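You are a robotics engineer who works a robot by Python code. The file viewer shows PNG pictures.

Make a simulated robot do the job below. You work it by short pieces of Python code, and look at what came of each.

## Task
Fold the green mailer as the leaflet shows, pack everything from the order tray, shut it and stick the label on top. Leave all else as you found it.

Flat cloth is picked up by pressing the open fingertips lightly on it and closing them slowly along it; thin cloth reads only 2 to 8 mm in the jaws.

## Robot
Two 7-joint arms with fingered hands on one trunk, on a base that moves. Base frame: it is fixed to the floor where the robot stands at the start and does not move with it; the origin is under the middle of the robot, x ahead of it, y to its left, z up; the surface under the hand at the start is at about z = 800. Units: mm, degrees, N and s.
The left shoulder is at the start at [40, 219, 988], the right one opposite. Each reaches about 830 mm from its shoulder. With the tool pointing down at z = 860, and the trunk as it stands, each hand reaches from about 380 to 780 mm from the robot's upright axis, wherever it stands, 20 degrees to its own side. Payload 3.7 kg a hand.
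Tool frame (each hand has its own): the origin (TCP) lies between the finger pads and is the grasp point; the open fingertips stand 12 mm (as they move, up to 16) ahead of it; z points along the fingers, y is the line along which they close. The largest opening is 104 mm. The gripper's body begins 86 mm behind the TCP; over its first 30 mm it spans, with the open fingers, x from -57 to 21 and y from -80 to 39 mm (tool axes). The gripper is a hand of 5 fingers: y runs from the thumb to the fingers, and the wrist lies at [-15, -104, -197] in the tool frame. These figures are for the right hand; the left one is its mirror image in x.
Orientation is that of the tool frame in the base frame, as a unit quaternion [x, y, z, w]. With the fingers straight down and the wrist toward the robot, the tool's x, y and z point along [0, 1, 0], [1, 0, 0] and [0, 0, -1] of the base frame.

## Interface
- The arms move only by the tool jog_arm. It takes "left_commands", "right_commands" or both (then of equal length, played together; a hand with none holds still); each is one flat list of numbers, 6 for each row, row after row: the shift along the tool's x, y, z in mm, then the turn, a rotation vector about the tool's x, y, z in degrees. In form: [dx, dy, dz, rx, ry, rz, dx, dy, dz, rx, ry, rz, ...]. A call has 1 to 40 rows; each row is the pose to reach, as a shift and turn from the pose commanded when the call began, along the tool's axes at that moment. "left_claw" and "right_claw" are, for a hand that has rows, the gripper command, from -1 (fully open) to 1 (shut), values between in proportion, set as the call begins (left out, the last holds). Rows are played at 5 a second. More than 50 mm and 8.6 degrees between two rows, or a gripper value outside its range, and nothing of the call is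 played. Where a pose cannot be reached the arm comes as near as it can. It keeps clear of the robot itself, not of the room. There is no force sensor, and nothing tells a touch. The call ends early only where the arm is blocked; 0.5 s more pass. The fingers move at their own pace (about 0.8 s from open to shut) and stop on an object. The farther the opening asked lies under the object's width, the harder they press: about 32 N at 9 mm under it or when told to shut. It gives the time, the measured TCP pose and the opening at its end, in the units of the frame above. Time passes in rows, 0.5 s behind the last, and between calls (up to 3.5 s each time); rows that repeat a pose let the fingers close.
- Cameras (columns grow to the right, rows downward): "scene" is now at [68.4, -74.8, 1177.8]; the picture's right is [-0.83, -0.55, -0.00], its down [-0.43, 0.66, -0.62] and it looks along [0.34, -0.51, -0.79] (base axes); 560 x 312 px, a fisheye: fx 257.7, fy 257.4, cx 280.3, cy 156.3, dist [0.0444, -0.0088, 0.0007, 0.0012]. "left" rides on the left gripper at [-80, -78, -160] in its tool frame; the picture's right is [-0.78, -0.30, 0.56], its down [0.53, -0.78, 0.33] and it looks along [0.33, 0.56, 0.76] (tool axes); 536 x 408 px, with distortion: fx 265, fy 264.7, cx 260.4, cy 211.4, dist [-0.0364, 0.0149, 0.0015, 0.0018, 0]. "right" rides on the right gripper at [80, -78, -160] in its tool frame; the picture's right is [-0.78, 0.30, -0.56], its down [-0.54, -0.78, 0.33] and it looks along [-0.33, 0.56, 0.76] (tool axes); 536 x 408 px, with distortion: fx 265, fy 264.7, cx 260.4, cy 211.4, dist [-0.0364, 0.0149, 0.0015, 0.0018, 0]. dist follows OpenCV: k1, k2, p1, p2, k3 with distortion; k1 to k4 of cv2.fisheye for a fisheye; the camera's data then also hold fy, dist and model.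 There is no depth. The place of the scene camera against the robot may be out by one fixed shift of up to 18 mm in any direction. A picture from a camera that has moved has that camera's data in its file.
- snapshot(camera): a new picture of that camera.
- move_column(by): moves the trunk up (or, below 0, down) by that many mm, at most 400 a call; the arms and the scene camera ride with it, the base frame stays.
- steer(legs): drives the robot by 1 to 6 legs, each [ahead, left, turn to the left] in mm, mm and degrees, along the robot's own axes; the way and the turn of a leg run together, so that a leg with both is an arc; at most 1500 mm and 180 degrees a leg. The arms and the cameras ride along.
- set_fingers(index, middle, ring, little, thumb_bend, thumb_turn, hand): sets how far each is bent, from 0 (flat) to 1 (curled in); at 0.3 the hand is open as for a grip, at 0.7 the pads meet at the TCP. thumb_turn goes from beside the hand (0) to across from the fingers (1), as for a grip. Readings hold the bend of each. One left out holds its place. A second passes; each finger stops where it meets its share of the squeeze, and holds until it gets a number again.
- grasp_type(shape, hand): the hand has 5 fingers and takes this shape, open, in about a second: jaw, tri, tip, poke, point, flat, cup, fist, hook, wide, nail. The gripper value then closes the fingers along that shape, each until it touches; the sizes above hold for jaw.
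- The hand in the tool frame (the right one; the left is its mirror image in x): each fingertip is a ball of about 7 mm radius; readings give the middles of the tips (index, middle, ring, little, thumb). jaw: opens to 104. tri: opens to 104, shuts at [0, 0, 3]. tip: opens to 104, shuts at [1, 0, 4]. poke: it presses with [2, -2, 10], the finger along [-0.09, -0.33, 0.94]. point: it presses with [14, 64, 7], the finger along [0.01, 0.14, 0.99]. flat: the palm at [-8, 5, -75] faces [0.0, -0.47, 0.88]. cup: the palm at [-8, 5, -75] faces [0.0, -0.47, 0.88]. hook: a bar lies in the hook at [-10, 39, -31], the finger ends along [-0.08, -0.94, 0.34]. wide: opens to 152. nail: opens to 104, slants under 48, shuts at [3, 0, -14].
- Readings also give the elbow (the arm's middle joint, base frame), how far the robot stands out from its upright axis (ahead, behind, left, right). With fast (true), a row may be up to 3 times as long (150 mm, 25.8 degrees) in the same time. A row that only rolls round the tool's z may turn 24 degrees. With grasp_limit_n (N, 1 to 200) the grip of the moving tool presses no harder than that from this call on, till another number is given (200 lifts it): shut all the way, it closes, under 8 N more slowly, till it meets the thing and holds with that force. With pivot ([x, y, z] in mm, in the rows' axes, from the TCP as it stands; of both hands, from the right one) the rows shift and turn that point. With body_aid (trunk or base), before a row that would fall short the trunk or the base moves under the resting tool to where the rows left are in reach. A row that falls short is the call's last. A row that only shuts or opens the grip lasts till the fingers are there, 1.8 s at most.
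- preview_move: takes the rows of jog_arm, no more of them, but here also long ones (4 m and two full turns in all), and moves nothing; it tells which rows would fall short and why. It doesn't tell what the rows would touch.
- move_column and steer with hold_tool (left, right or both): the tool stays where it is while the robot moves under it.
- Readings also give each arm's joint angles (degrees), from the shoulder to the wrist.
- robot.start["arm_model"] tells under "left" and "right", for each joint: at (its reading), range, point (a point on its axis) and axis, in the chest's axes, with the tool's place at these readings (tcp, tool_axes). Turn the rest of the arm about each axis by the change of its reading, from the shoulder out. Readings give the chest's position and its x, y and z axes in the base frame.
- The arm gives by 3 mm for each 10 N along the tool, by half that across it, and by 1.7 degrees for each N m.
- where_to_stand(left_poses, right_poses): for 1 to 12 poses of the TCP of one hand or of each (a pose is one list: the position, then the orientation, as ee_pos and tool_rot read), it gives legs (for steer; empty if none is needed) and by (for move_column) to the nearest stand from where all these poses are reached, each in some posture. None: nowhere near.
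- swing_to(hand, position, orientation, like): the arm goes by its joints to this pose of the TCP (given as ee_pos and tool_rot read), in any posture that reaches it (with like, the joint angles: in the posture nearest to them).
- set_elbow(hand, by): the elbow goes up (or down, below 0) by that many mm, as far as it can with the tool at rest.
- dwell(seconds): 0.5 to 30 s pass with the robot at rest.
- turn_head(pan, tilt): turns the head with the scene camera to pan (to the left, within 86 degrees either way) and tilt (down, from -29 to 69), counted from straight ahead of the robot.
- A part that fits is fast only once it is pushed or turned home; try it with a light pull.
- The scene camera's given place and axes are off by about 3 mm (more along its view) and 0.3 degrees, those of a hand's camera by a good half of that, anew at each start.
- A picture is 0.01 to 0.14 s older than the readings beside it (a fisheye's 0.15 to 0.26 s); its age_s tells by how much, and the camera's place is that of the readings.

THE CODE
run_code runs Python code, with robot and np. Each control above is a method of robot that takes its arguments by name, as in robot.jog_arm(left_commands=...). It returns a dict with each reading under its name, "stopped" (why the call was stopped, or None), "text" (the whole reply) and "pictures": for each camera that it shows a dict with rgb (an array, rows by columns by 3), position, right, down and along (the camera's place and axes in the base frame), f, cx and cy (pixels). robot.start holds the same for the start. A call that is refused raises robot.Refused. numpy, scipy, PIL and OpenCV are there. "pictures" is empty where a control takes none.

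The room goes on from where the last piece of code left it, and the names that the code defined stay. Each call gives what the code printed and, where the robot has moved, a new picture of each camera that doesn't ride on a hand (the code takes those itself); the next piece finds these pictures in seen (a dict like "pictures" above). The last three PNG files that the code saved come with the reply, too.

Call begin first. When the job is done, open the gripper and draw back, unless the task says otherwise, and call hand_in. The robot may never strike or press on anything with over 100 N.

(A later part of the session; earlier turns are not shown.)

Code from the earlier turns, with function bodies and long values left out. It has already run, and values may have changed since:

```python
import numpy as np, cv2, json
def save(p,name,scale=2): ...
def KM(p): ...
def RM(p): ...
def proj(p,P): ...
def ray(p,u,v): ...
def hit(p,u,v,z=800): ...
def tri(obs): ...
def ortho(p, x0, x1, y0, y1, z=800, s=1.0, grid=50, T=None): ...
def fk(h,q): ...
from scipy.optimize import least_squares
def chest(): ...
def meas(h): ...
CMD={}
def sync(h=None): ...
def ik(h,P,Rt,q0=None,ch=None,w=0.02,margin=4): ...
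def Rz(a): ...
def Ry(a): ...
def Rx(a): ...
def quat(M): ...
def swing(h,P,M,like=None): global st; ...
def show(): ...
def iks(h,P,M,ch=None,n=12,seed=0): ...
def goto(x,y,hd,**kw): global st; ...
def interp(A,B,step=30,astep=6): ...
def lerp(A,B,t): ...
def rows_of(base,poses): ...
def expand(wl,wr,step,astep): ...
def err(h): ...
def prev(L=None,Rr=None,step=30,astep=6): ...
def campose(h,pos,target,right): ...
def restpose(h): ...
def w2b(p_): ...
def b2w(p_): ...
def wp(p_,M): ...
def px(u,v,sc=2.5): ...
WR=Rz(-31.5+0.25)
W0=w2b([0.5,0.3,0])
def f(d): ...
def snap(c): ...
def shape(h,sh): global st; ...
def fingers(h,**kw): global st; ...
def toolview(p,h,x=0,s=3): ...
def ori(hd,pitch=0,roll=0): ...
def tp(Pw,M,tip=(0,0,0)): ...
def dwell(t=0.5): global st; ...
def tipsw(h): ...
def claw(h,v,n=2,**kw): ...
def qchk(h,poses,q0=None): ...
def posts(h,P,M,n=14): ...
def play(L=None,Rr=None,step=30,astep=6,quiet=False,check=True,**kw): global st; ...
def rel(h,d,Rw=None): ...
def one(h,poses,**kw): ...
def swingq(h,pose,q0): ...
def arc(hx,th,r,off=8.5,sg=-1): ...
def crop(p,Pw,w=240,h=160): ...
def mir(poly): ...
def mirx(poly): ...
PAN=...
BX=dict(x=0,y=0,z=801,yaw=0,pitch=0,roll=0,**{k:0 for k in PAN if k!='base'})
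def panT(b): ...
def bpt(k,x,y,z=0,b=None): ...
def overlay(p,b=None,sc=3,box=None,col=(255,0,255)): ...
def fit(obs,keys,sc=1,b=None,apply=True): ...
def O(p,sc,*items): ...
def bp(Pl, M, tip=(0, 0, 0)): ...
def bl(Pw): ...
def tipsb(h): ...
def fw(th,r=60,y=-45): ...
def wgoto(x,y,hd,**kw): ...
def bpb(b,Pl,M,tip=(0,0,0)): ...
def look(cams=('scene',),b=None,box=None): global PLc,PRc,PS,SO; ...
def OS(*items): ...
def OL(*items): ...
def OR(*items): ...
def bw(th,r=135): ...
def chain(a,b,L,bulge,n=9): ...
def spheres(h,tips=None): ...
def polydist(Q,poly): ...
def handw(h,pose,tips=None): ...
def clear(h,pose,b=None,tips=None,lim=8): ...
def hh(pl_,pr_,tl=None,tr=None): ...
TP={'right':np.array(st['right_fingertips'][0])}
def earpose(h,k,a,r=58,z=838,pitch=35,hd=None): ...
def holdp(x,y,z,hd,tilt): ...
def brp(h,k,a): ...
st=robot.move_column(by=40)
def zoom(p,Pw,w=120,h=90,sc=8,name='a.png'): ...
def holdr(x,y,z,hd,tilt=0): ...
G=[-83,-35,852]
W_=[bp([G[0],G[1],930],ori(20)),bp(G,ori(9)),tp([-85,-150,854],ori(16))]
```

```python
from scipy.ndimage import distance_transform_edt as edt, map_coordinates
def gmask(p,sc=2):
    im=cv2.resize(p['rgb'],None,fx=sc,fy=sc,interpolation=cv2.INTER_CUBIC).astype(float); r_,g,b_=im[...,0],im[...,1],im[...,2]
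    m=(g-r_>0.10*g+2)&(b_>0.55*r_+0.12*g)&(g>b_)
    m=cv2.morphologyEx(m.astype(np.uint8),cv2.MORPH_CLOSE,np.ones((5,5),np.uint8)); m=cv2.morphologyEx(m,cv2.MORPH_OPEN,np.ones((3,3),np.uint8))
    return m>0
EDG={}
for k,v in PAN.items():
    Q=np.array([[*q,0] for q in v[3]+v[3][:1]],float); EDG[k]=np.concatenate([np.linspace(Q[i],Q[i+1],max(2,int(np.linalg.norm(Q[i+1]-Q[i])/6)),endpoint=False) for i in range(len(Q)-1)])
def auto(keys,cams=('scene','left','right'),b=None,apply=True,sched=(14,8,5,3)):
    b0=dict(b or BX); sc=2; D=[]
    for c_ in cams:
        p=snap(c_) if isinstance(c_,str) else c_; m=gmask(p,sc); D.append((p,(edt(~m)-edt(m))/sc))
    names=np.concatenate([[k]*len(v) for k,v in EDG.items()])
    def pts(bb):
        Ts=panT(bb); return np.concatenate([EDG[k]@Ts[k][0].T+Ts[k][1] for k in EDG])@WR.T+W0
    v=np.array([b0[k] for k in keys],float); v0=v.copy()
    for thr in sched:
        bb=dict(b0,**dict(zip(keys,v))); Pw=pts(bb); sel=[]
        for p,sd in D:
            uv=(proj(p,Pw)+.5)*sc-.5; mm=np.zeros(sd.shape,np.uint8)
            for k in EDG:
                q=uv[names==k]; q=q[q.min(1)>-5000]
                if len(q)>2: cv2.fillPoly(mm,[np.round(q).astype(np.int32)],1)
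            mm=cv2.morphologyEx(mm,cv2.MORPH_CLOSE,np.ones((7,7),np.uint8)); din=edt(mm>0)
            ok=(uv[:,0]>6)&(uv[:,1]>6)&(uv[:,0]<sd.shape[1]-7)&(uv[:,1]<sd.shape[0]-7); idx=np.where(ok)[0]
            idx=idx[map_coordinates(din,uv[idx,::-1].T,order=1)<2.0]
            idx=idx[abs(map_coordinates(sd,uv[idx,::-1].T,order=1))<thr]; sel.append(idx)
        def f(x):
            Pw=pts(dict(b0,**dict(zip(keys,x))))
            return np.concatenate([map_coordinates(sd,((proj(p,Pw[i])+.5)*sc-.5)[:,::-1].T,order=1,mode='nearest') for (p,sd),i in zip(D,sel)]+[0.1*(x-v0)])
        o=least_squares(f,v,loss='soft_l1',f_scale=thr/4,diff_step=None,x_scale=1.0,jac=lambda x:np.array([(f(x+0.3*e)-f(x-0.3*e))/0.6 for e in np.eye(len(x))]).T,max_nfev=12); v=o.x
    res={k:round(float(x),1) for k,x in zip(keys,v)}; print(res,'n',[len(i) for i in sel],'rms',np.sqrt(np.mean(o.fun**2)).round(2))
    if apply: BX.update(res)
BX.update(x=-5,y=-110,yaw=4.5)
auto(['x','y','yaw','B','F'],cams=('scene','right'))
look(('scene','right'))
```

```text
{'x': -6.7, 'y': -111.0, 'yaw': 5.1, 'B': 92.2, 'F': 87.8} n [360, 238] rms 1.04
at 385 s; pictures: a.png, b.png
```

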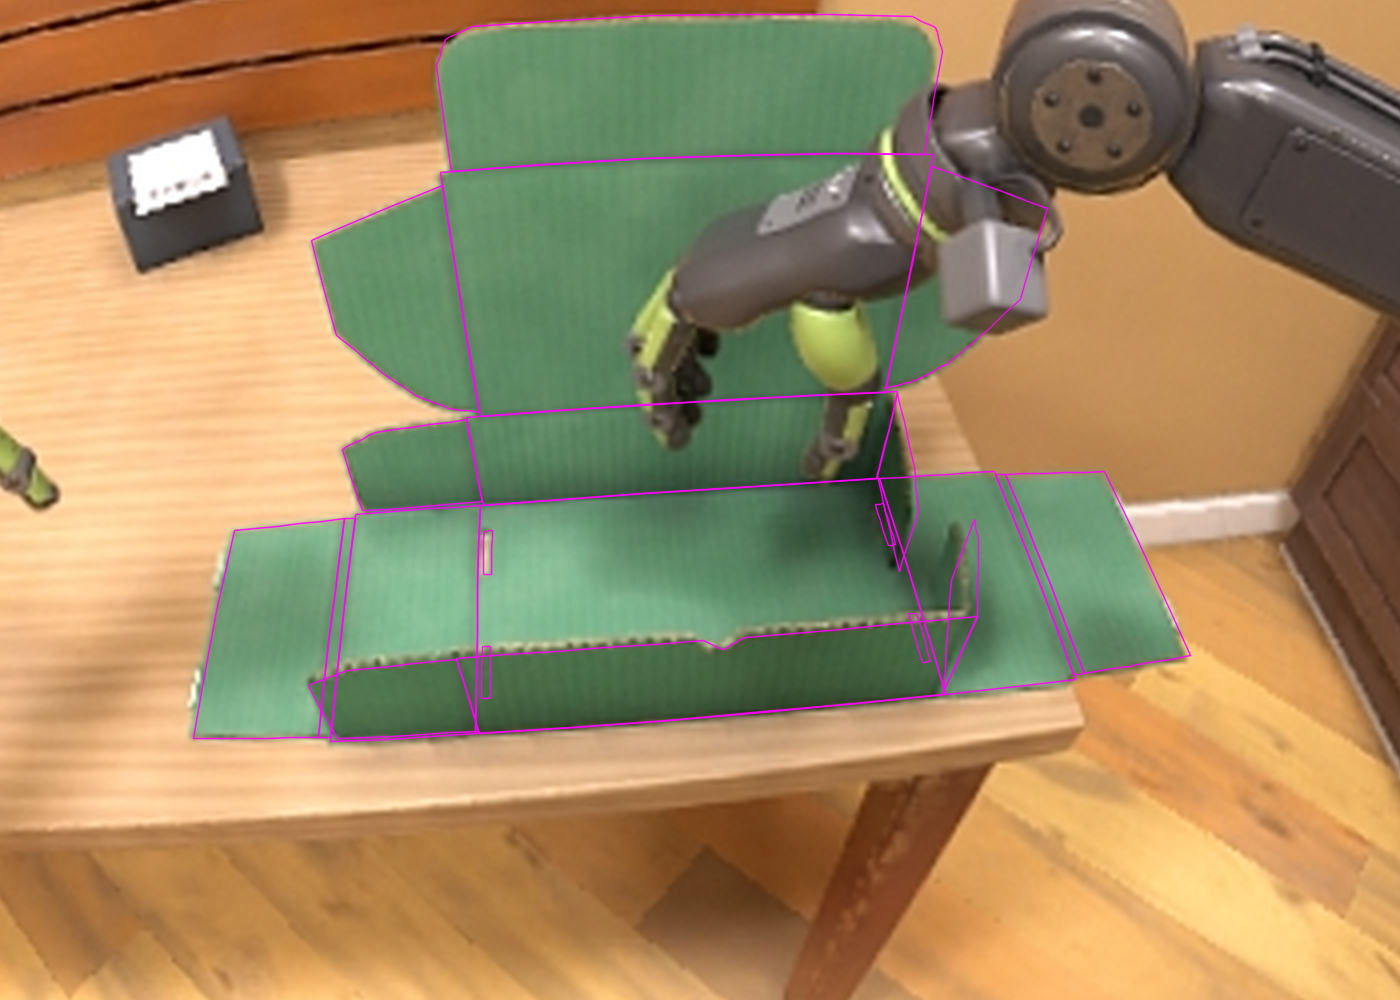

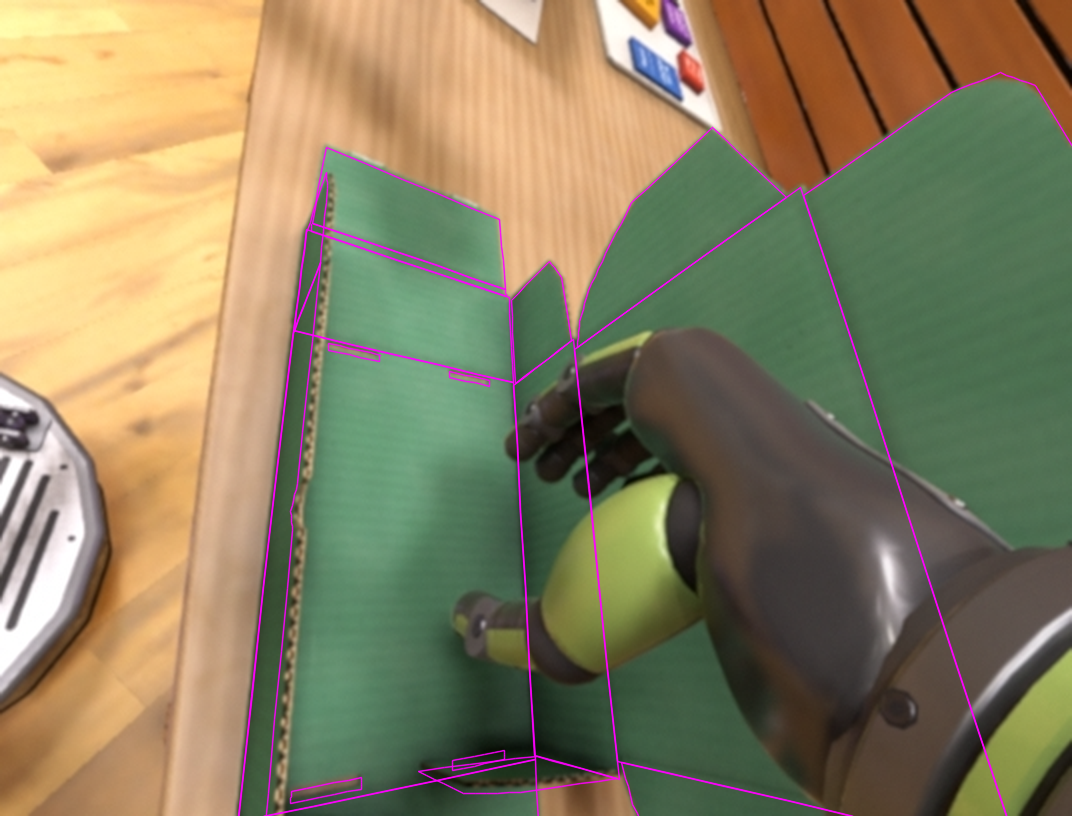

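```python
BX['FR']=78
wgoto(-425,-110,0)
st=robot.move_column(by=-40); sync()
one('right',[holdr(0,-25,900,80,-6),holdr(19,-25,830,88,-6)],right_claw=-0.8)
one('right',[holdr(19,-25,807,88,-6)],step=10)
one('right',[holdr(19,-25,807,88,4)],astep=3)
BX['B']=89
def flp(a): return earpose('left','FL',a,z=832)
def blp(a): return brp('left','BL',a)
qchk('left',[flp(a) for a in(-18,60,147)]+[blp(a) for a in(-18,30,60,147)])
for a in(-18,0,60,120,147): print(a,clear('left',flp(a),dict(BX,FL=max(a,0))),'|',clear('left',blp(a),dict(BX,BL=max(a,0),FL=98)),hh(flp(a),CMD['right']),hh(blp(a),CMD['right']))
auto(['x','y','yaw','B','F'],cams=('scene','right'))
look(('scene',))
```

```text
base [-150.9, -207.2, -31.5] None
W [-427. -110.    0.] -0.2
right err ([-1.3, -0.2, -1.6], [-0.0, -0.1, -0.0]) q [80, 36, -83, 104, 96, -57, -32]
right err ([-0.4, 0.7, 6.2], [0.3, -0.6, -0.0]) q [79, 36, -84, 103, 95, -55, -34]
right err ([1.1, -0.4, 6.7], [0.6, -1.1, -0.0]) q [78, 33, -82, 94, 105, -62, -38]
left [-158.  104.  796.] [ 100.  116. -143.  140.  160.  -13. -112.] 7.7
left [-67. 100. 796.] [  -6.   83.  -24.  119.  160.  -28. -102.] 0.2
left [-43.  19. 796.] [ 32.  58. -46. 104. 131. -56. -79.] 0.0
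left [104. 127. 798.] [ 60.  37. -49.  41. 130. -96. -98.] 0.0
left [ 54. 125. 798.] [ 48.  49. -46.  66. 135. -85. -91.] 0.0
left [ 29. 106. 798.] [ 42.  54. -45.  78. 136. -75. -88.] 0.0
left [ 19.  27. 798.] [ 35.  64. -54. 111. 124. -25. -64.] 0.0
-18  |  (182, 'indexT', 'indexT') (143, 'indexT', 'ring')
0 FL/indexT:-0 FL/index:4 | BL/indexT:-0 BL/index:1 (176, 'indexT', 'indexT') (143, 'indexT', 'ring')
60 FL/indexT:-0 FL/index:8 | BL/indexT:-0 BL/index:8 (131, 'indexT', 'middle') (113, 'indexT', 'middle')
120 FL/indexT:0 FL/index:8 | BL/indexT:0 (77, 'indexT', 'index') (56, 'indexT', 'middle')
147 FL/indexT:1 FL/index:6 | BL/indexT:0 BL/index:7 (68, 'indexT', 'index') (34, 'indexT', 'middle')
{'x': -7.1, 'y': -109.4, 'yaw': 4.9, 'B': 89.0, 'F': 91.7} n [361, 132] rms 1.18
at 394 s; pictures: scene, a.png
```

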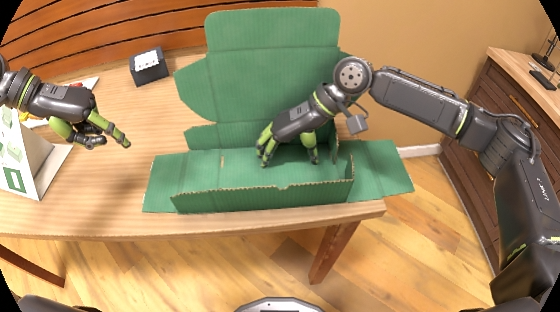

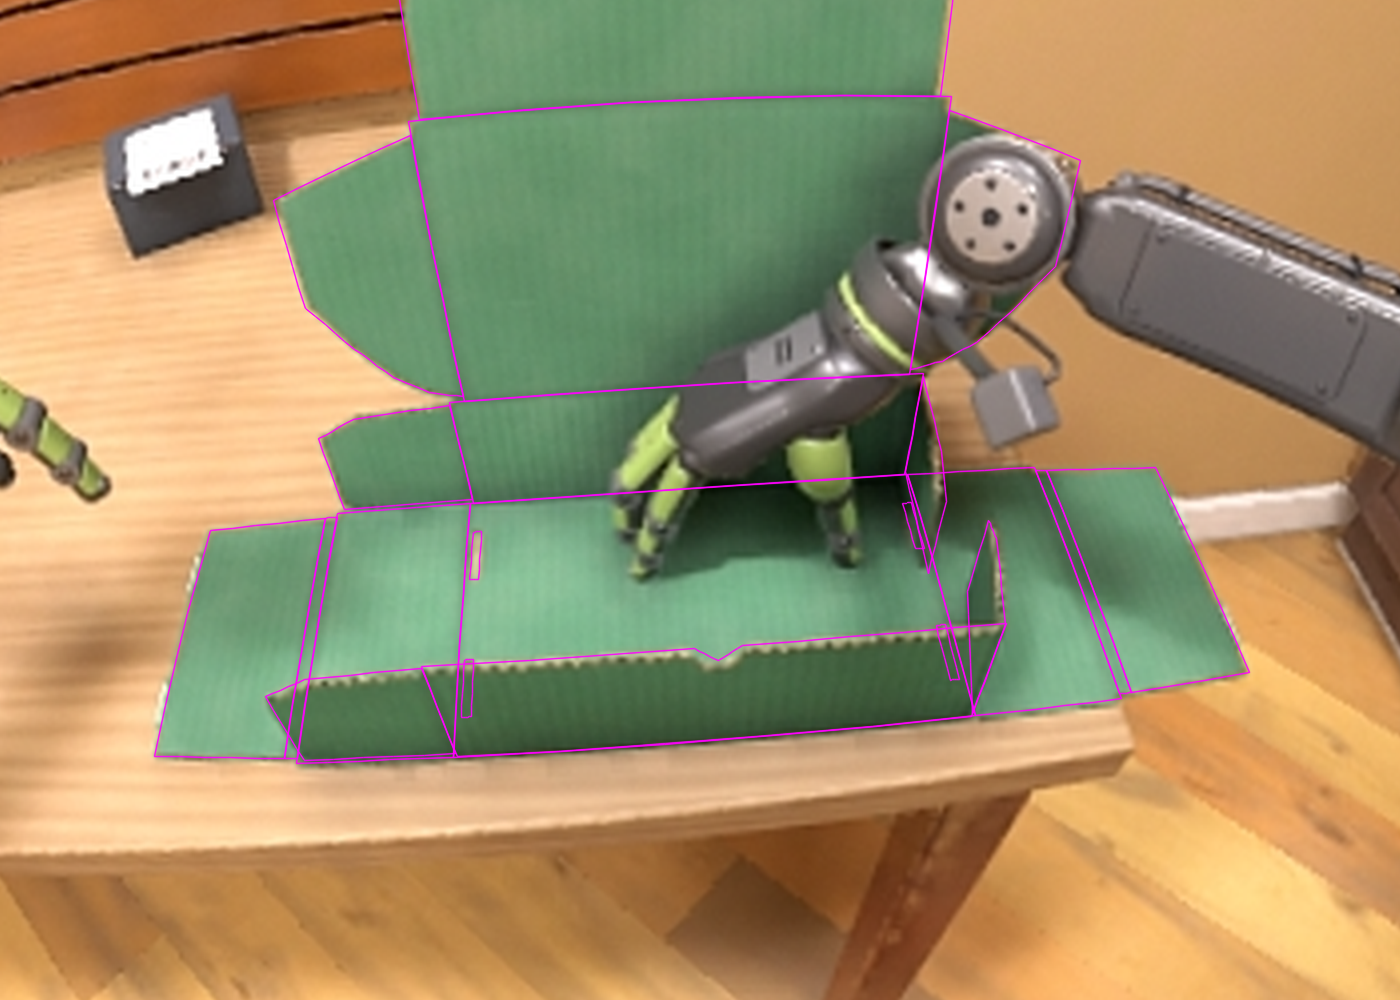

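```python
def elb(h): return b2w(st[h+'_elbow']).round()
one('left',[bp([20,260,920],ori(-85,30),TP['left'])]); print(elb('left'))
one('left',[bp([105,235,850],ori(-96,35),TP['left']),blp(-18)],step=15); print(elb('left'))
one('left',[blp(a) for a in range(-12,61,6)],step=10)
look(('scene',),dict(BX,BL=60))
```

```text
left err ([0.3, 0.9, -0.6], [-0.2, -0.1, 0.0]) q [69, 80, -76, 88, 155, -71, -89]
[-314.  415. 1036.]
left err ([-1.1, 2.0, 0.0], [-0.1, 0.0, -0.1]) q [64, 40, -64, 41, 142, -93, -101]
[-153.  301.  953.]
left err ([-0.1, 1.7, 0.1], [-0.2, 0.1, -0.0]) q [51, 58, -61, 78, 146, -72, -94]
at 402 s; pictures: scene, a.png
```

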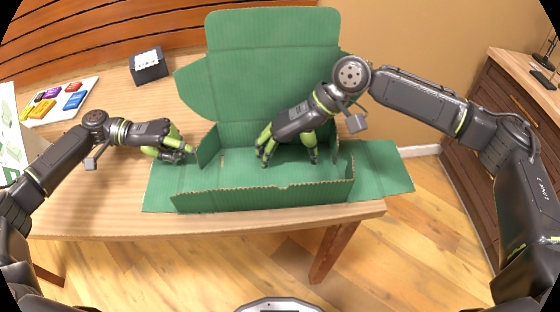

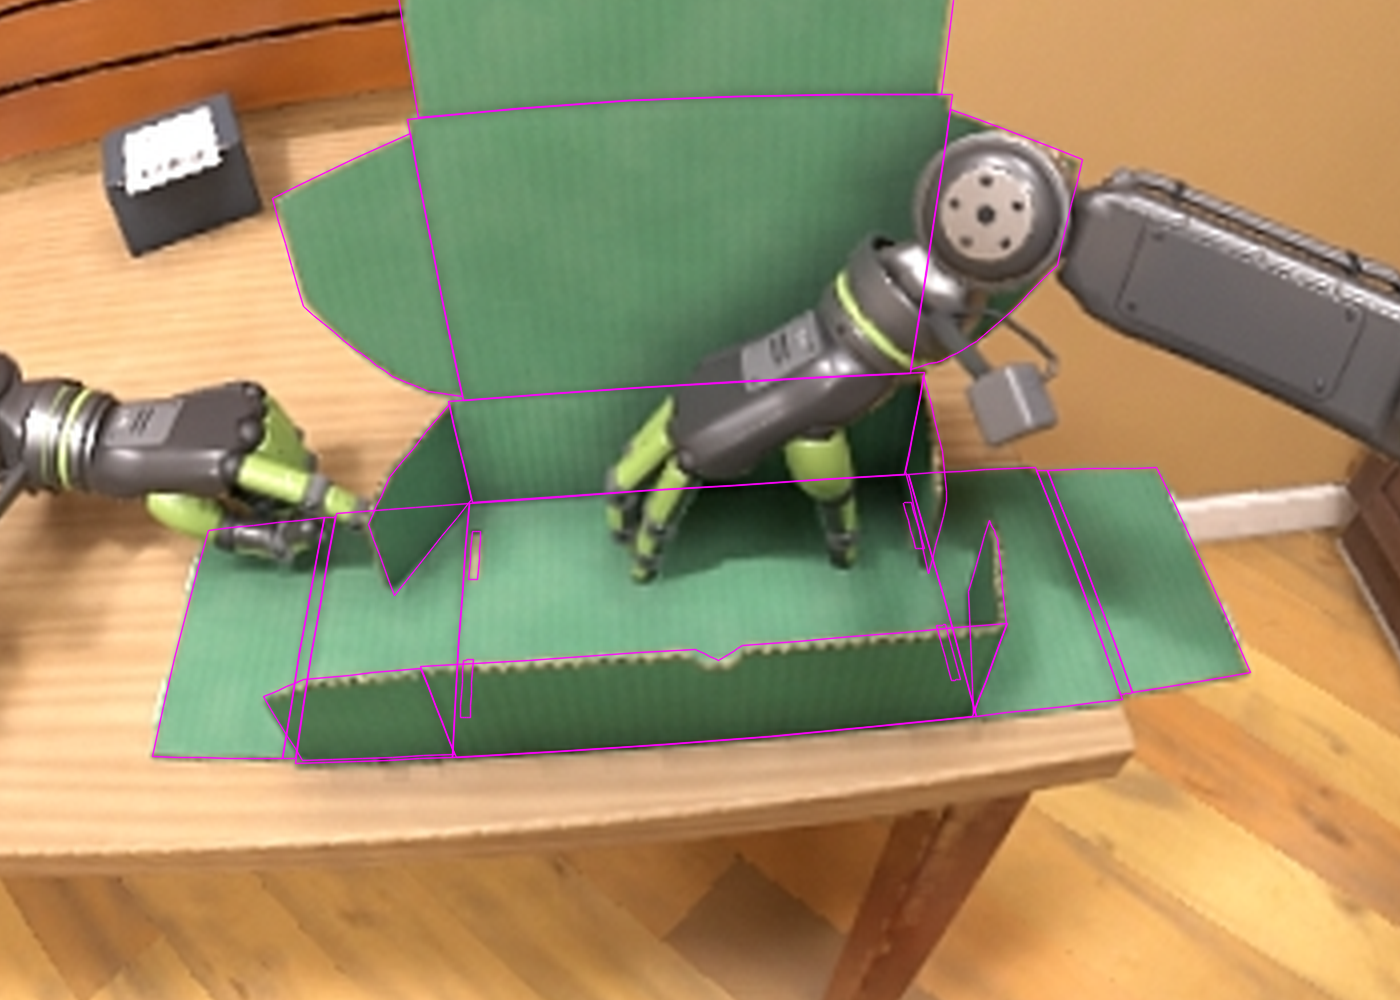

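```python
one('left',[blp(a) for a in range(66,148,6)]+[blp(147)],step=10)
one('left',[blp(a) for a in range(137,60,-10)],step=15)
one('left',[rel('left',[-20,70,25])])
BX['BL']=99
def flp(a): return earpose('left','FL',a,r=60,z=834,hd=np.interp(a,[0,147],[72,95]))
qchk('left',[flp(a) for a in(-16,0,60,147)])
for a in(-16,0,30,60,90,120,147): print(a,clear('left',flp(a),dict(BX,FL=max(a,0))))
look(('scene',))
```

```text
left err ([-0.3, 2.1, 3.7], [-0.7, -0.3, -0.4]) q [44, 67, -65, 111, 137, -22, -75]
left err ([-0.1, 0.9, -0.3], [-0.1, -0.1, 0.1]) q [48, 60, -58, 83, 145, -67, -92]
left err ([0.2, 0.9, 0.6], [-0.3, -0.3, 0.3]) q [47, 68, -56, 80, 150, -76, -96]
left [-135.  115.  798.] [ 105.  102. -139.  126.  160.  -34. -108.] 0.1
left [-119.  122.  798.] [ 111.  100. -143.  123.  160.  -35. -107.] 1.2
left [-53. 104. 798.] [  45.   80.  -71.  108.  160.  -43. -102.] 0.1
left [-41.  19. 798.] [ 55.  64. -76. 104. 148. -48. -92.] 0.0
-16 
0 FL/indexT:-1 FL/index:1
30 FL/indexT:-0 FL/index:5
60 FL/indexT:-0 FL/index:7
90 FL/indexT:-1
120 FL/indexT:-1 FL/index:7
147 FL/indexT:-1 FL/index:5
at 409 s; pictures: scene, a.png
```

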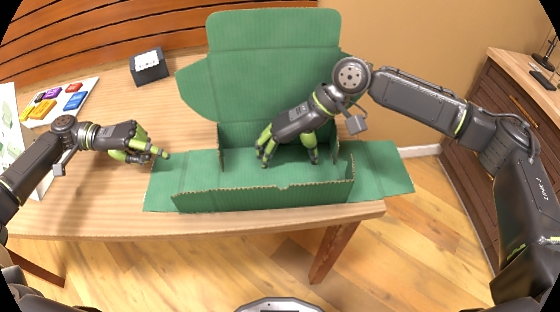

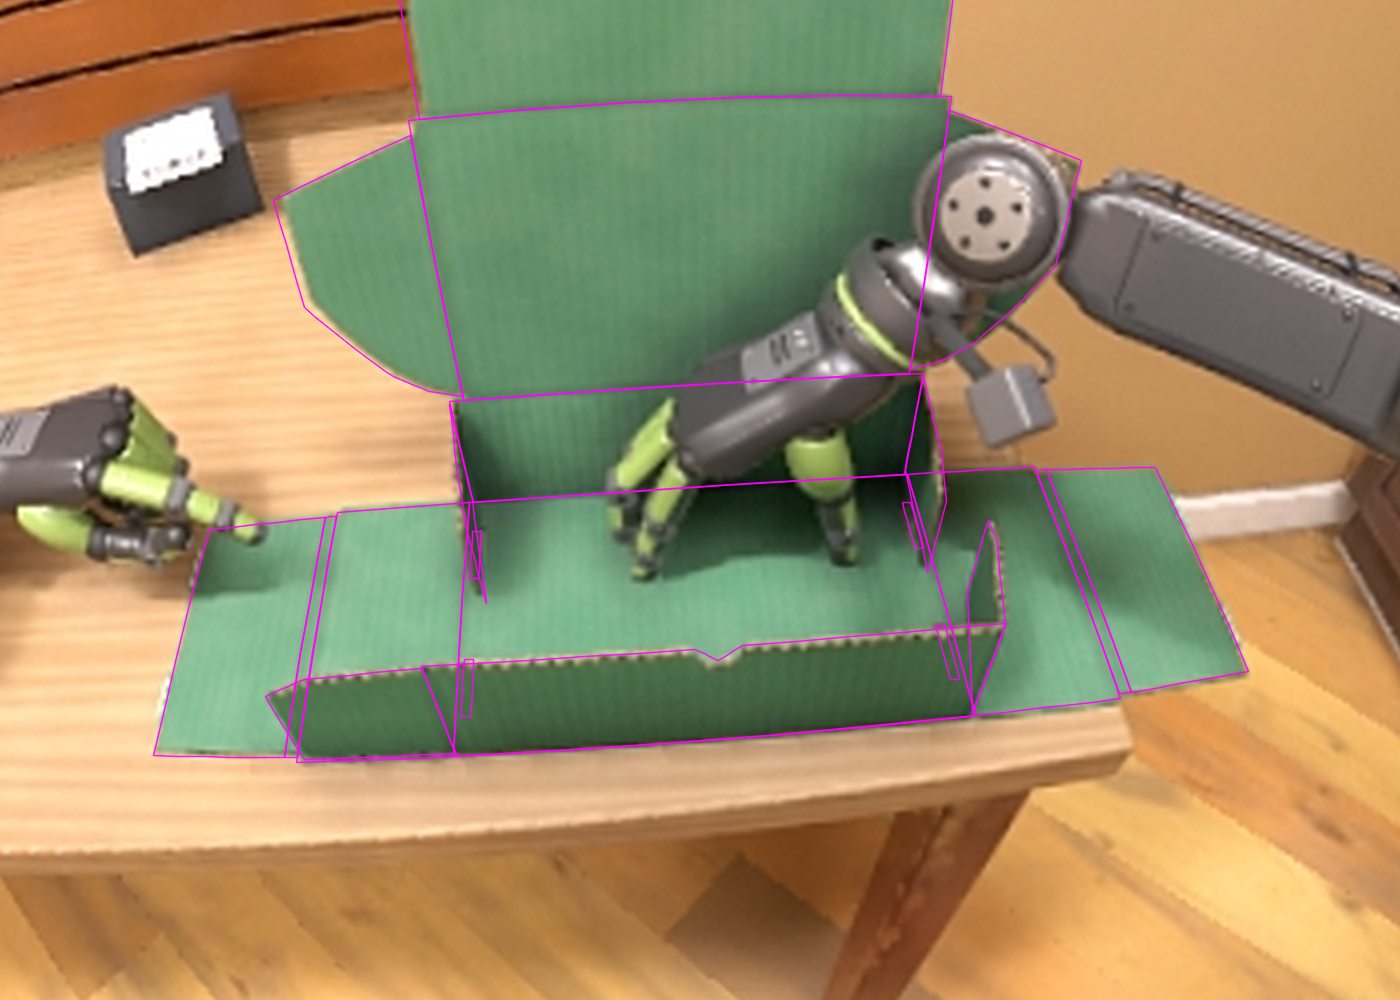

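```python
def flp(a): return earpose('left','FL',a,r=60,z=834,pitch=np.interp(a,[0,147],[18,32]),hd=np.interp(a,[0,147],[68,95]))
for a in(-16,0,30,60,90,120,147): print(a,clear('left',flp(a),dict(BX,FL=max(a,0))))
W_=[bp([-40,262,860],ori(-80,20),TP['left']),bp([-108,245,850],ori(-70,18),TP['left']),flp(-17)]
qchk('left',W_+[flp(a) for a in(0,60,147)])
one('left',W_,step=15)
one('left',[flp(a) for a in range(-10,61,6)],step=10)
look(('scene',),dict(BX,FL=58))
```

```text
-16 
0 FL/indexT:-1 FL/index:1
30 FL/indexT:-0 FL/index:4
60 FL/indexT:-0 FL/index:6
90 FL/indexT:-0 FL/index:7
120 FL/indexT:-1 FL/index:6
147 FL/indexT:-1 FL/index:5 BL/ring:7
left [-71. 209. 839.] [ 45.  93. -60. 107. 147. -57. -87.] 0.0
left [-148.  186.  831.] [ 46. 110. -74. 129. 153. -37. -92.] 0.0
left [-143.  122.  815.] [ 36. 103. -66. 137. 137. -21. -74.] 0.0
left [-127.  128.  815.] [ 36. 101. -63. 134. 136. -23. -72.] 0.0
left [-57. 110. 809.] [ 42.  82. -60. 116. 137. -41. -76.] 0.0
left [-41.  21. 801.] [ 46.  62. -62. 105. 136. -51. -81.] 0.0
left err ([-0.3, 1.2, -0.9], [-0.3, -0.2, -0.0]) q [41, 104, -70, 137, 138, -22, -75]
left err ([0.1, 0.7, -0.4], [-0.2, -0.2, 0.0]) q [45, 84, -64, 116, 139, -40, -78]
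at 416 s; pictures: scene, a.png
```

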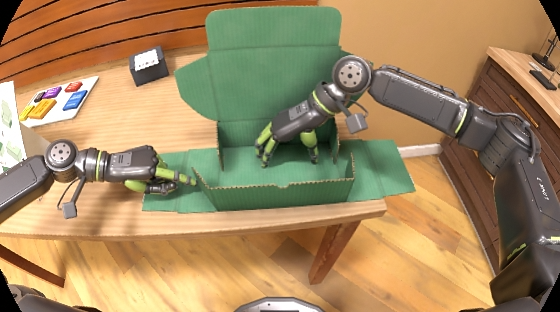

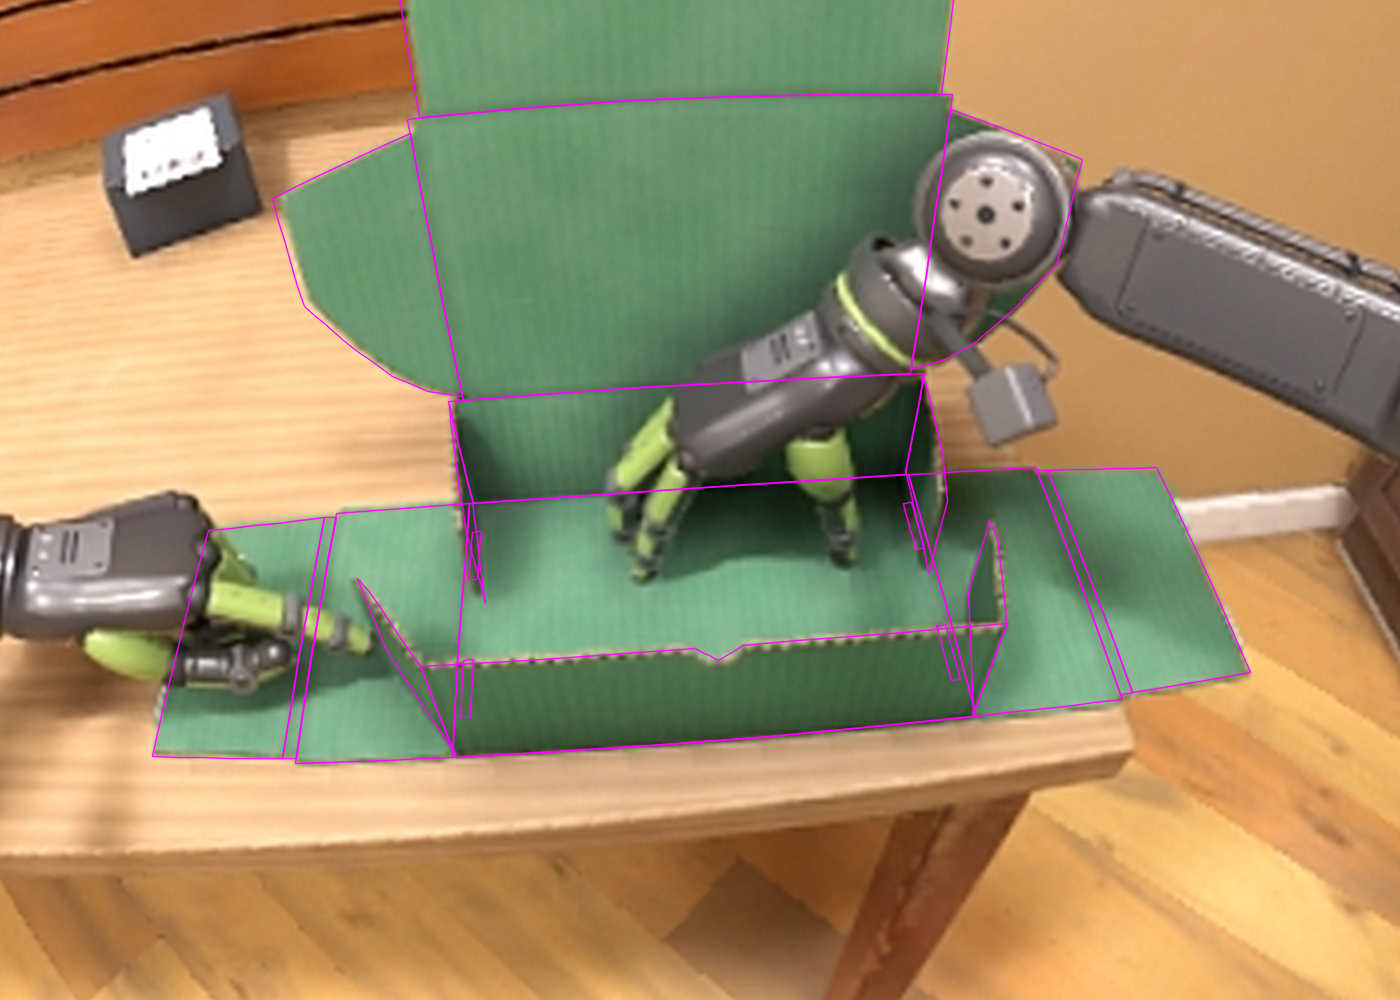

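```python
one('left',[flp(a) for a in range(66,148,6)]+[flp(147)],step=10)
one('left',[flp(a) for a in range(137,60,-10)],step=15)
one('left',[rel('left',[0,60,30]),bp([-40,250,940],ori(-80,15),TP['left'])])
BX['FL']=99
# set the back wall a little open by rolling the propping hand
one('right',[holdr(19,-25,807,88,8)],astep=3)
one('right',[holdr(19,-25,809,88,-2),holdr(12,-25,840,88,-4),holdr(-10,-60,950,75)],step=15)
shape('left','jaw')
auto(['x','y','yaw','B','F'],cams=('scene','left','right'))
look(('scene','left','right'))
```

```text
left err ([4.0, 1.9, 1.5], [0.0, 0.2, 0.2]) q [47, 63, -64, 105, 138, -51, -82]
left err ([1.5, 1.9, 0.6], [-0.4, -0.1, -0.0]) q [43, 81, -61, 114, 138, -42, -78]
left err ([0.9, 1.1, 0.2], [-0.2, -0.1, 0.0]) q [51, 93, -48, 111, 139, -66, -65]
right err ([1.8, 0.7, 8.1], [0.7, -1.4, -0.2]) q [78, 31, -82, 90, 108, -64, -38]
right err ([0.1, 0.1, 0.8], [-0.1, 0.1, 0.0]) q [95, 43, -78, 110, 106, -67, -13]
{'x': -4.5, 'y': -110.7, 'yaw': 5.0, 'B': 88.6, 'F': 89.5} n [385, 312, 228] rms 1.42
at 430 s; pictures: scene, a.png, b.png, c.png
```

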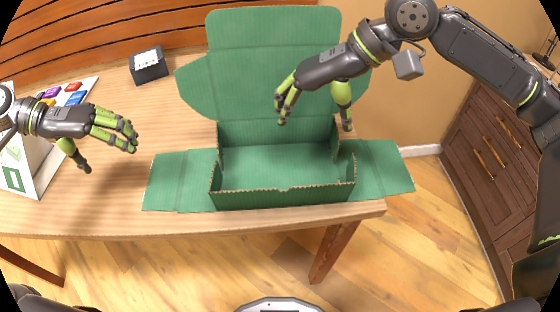

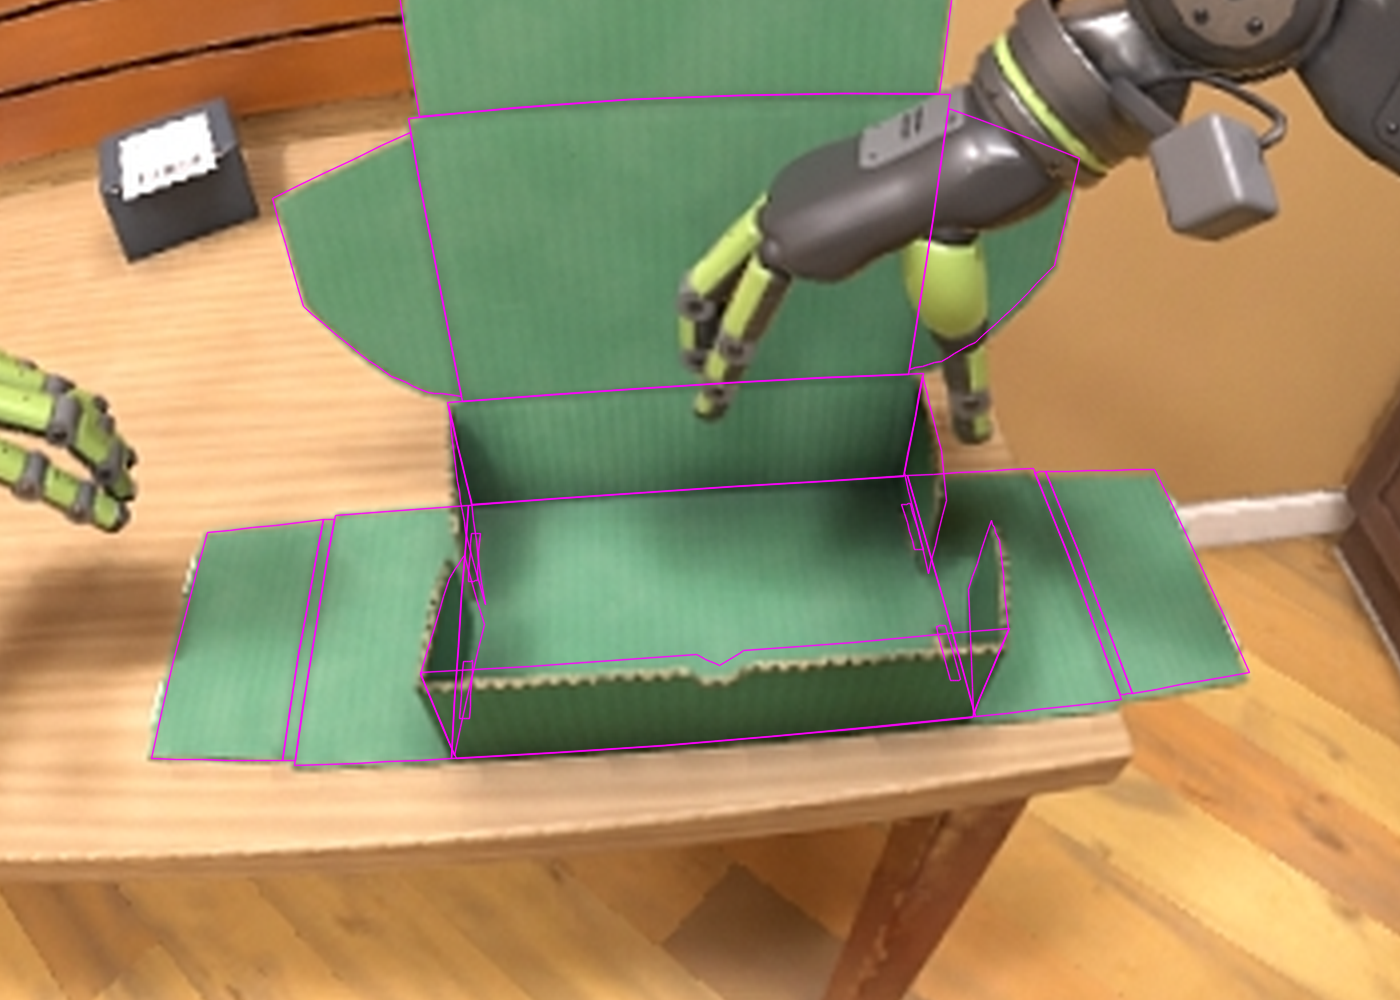

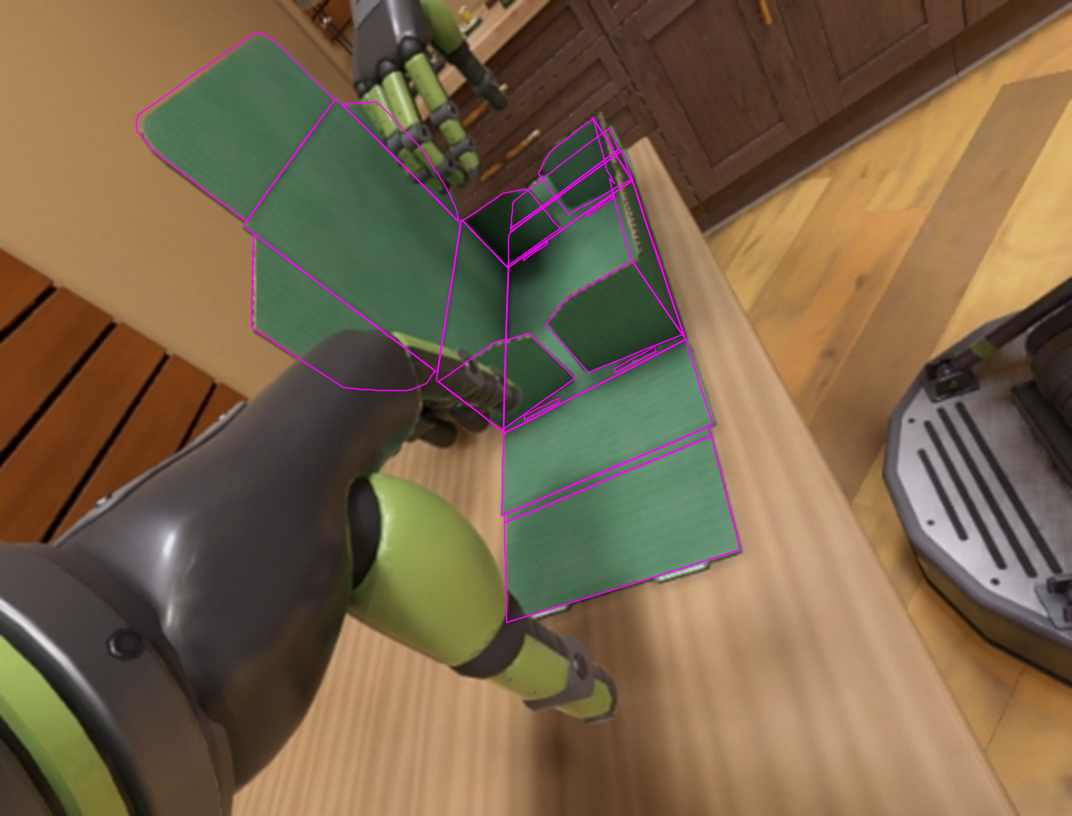

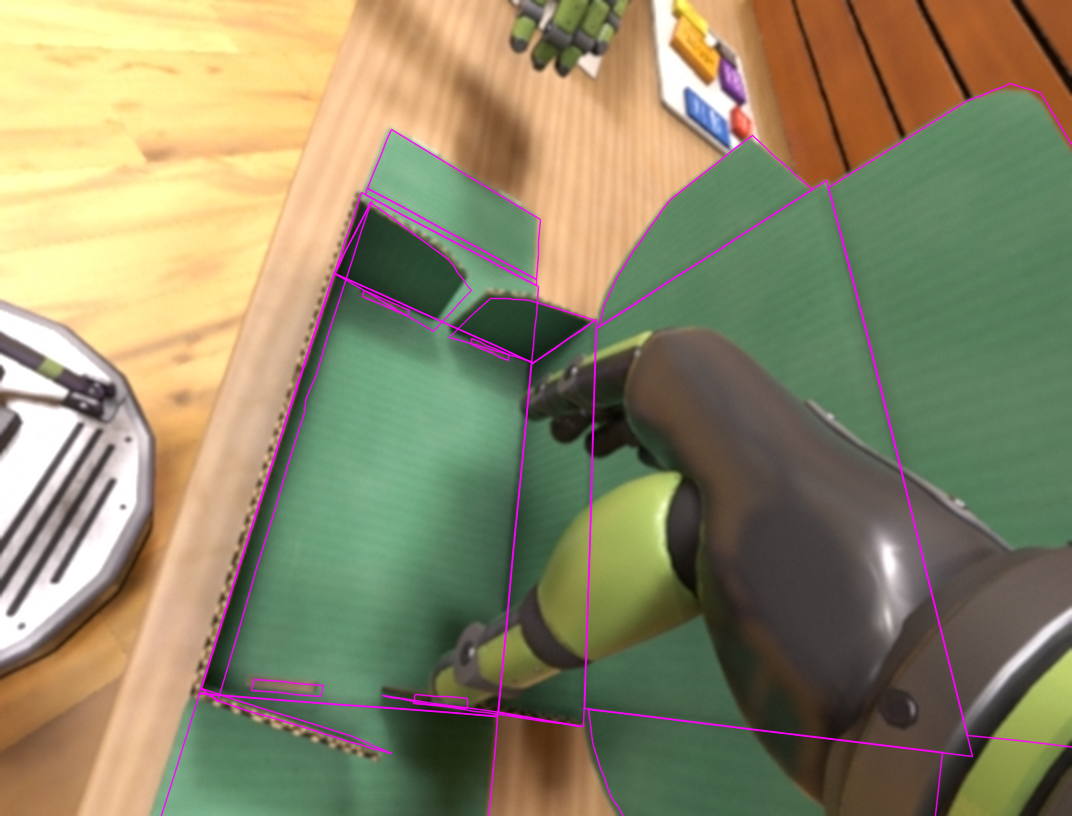

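```python
BX.update(F=84,FL=97,BL=97,FR=78,BR=95,x=-6)
play([bp([-10,120,960],ori(-78))],[bp([-30,-290,950],ori(85,25))],left_claw=-0.6)
shape('right','point')
one('left',[holdp(0,40,900,-78,0),holdp(0,40,830,-78,0)]); print(clear('left',holdp(0,40,807,-78,0)))
one('left',[holdp(0,40,807,-78,0)],step=10)
TP['right']=np.array(st['right_fingertips'][0]); print(TP)
def frp(a): return earpose('right','FR',a,r=60,z=834,pitch=30,hd=np.interp(a,[0,147],[75,95]))
one('right',[bp([-40,-230,850],ori(85,30),TP['right']),frp(60)],step=15)
one('right',[frp(a) for a in range(70,141,8)],step=10)
one('right',[frp(a) for a in range(130,59,-10)],step=15)
h_=ori(80,25)
W_=[bp([-60,-200,850],h_,TP['right']),bp([-115,-190,855],h_,TP['right']),bp([-115,-105,858],h_,TP['right']),bp([-88,-105,858],h_,TP['right'])]
print([clear('right',w,dict(BX,F=90,FR=98)) for w in W_]); qchk('right',W_)
BX['FR']=96
look(('scene','left'))
```

```text
left err ([0.2, 1.2, 1.2], [-0.0, -0.3, -0.0]) q [79, 51, -56, 117, 100, -79, -7]
right err ([0.4, 0.2, 0.8], [-0.1, -0.3, 0.2]) q [74, 74, -64, 89, 145, -83, -75]
left err ([0.8, 0.9, 1.4], [-0.0, -0.3, -0.0]) q [67, 40, -67, 114, 78, -67, -4]
base/middleT:-6 base/indexT:-6 base/thumbT:-5 table/middleT:-4 table/indexT:-4 table/thumbT:-3 base/ringT:-2 table/ringT:1 base/middle:4 base/index:4 base/thumb:6
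left err ([0.2, 0.3, 6.5], [-0.7, -0.6, -0.0]) q [65, 40, -69, 114, 77, -64, -5]
{'right': array([12.7, 59. ,  3.5]), 'left': array([-14.2,  63.1,   0.2])}
right err ([-0.1, -0.0, -0.0], [-0.2, 0.1, 0.1]) q [57, 69, -72, 94, 148, -61, -91]
right err ([0.5, -0.0, 0.2], [0.2, -0.1, -0.0]) q [60, 57, -72, 93, 142, -63, -86]
right err ([-1.3, -0.4, -0.2], [0.1, 0.0, 0.1]) q [55, 69, -70, 94, 147, -62, -91]
['', '', '', 'F/index:-1 F/indexT:-1 FR/index:2']
right [ -40. -371.  828.] [ 56.  78. -69. 100. 145. -62. -87.] 0.0
right [ -96. -366.  833.] [ 54.  88. -71. 112. 149. -57. -91.] 0.0
right [-104. -281.  836.] [ 56.  81. -73. 123. 137. -44. -75.] 0.0
right [ -77. -279.  836.] [ 58.  77. -72. 118. 136. -46. -73.] 0.0
at 449 s; pictures: scene, a.png, b.png
```

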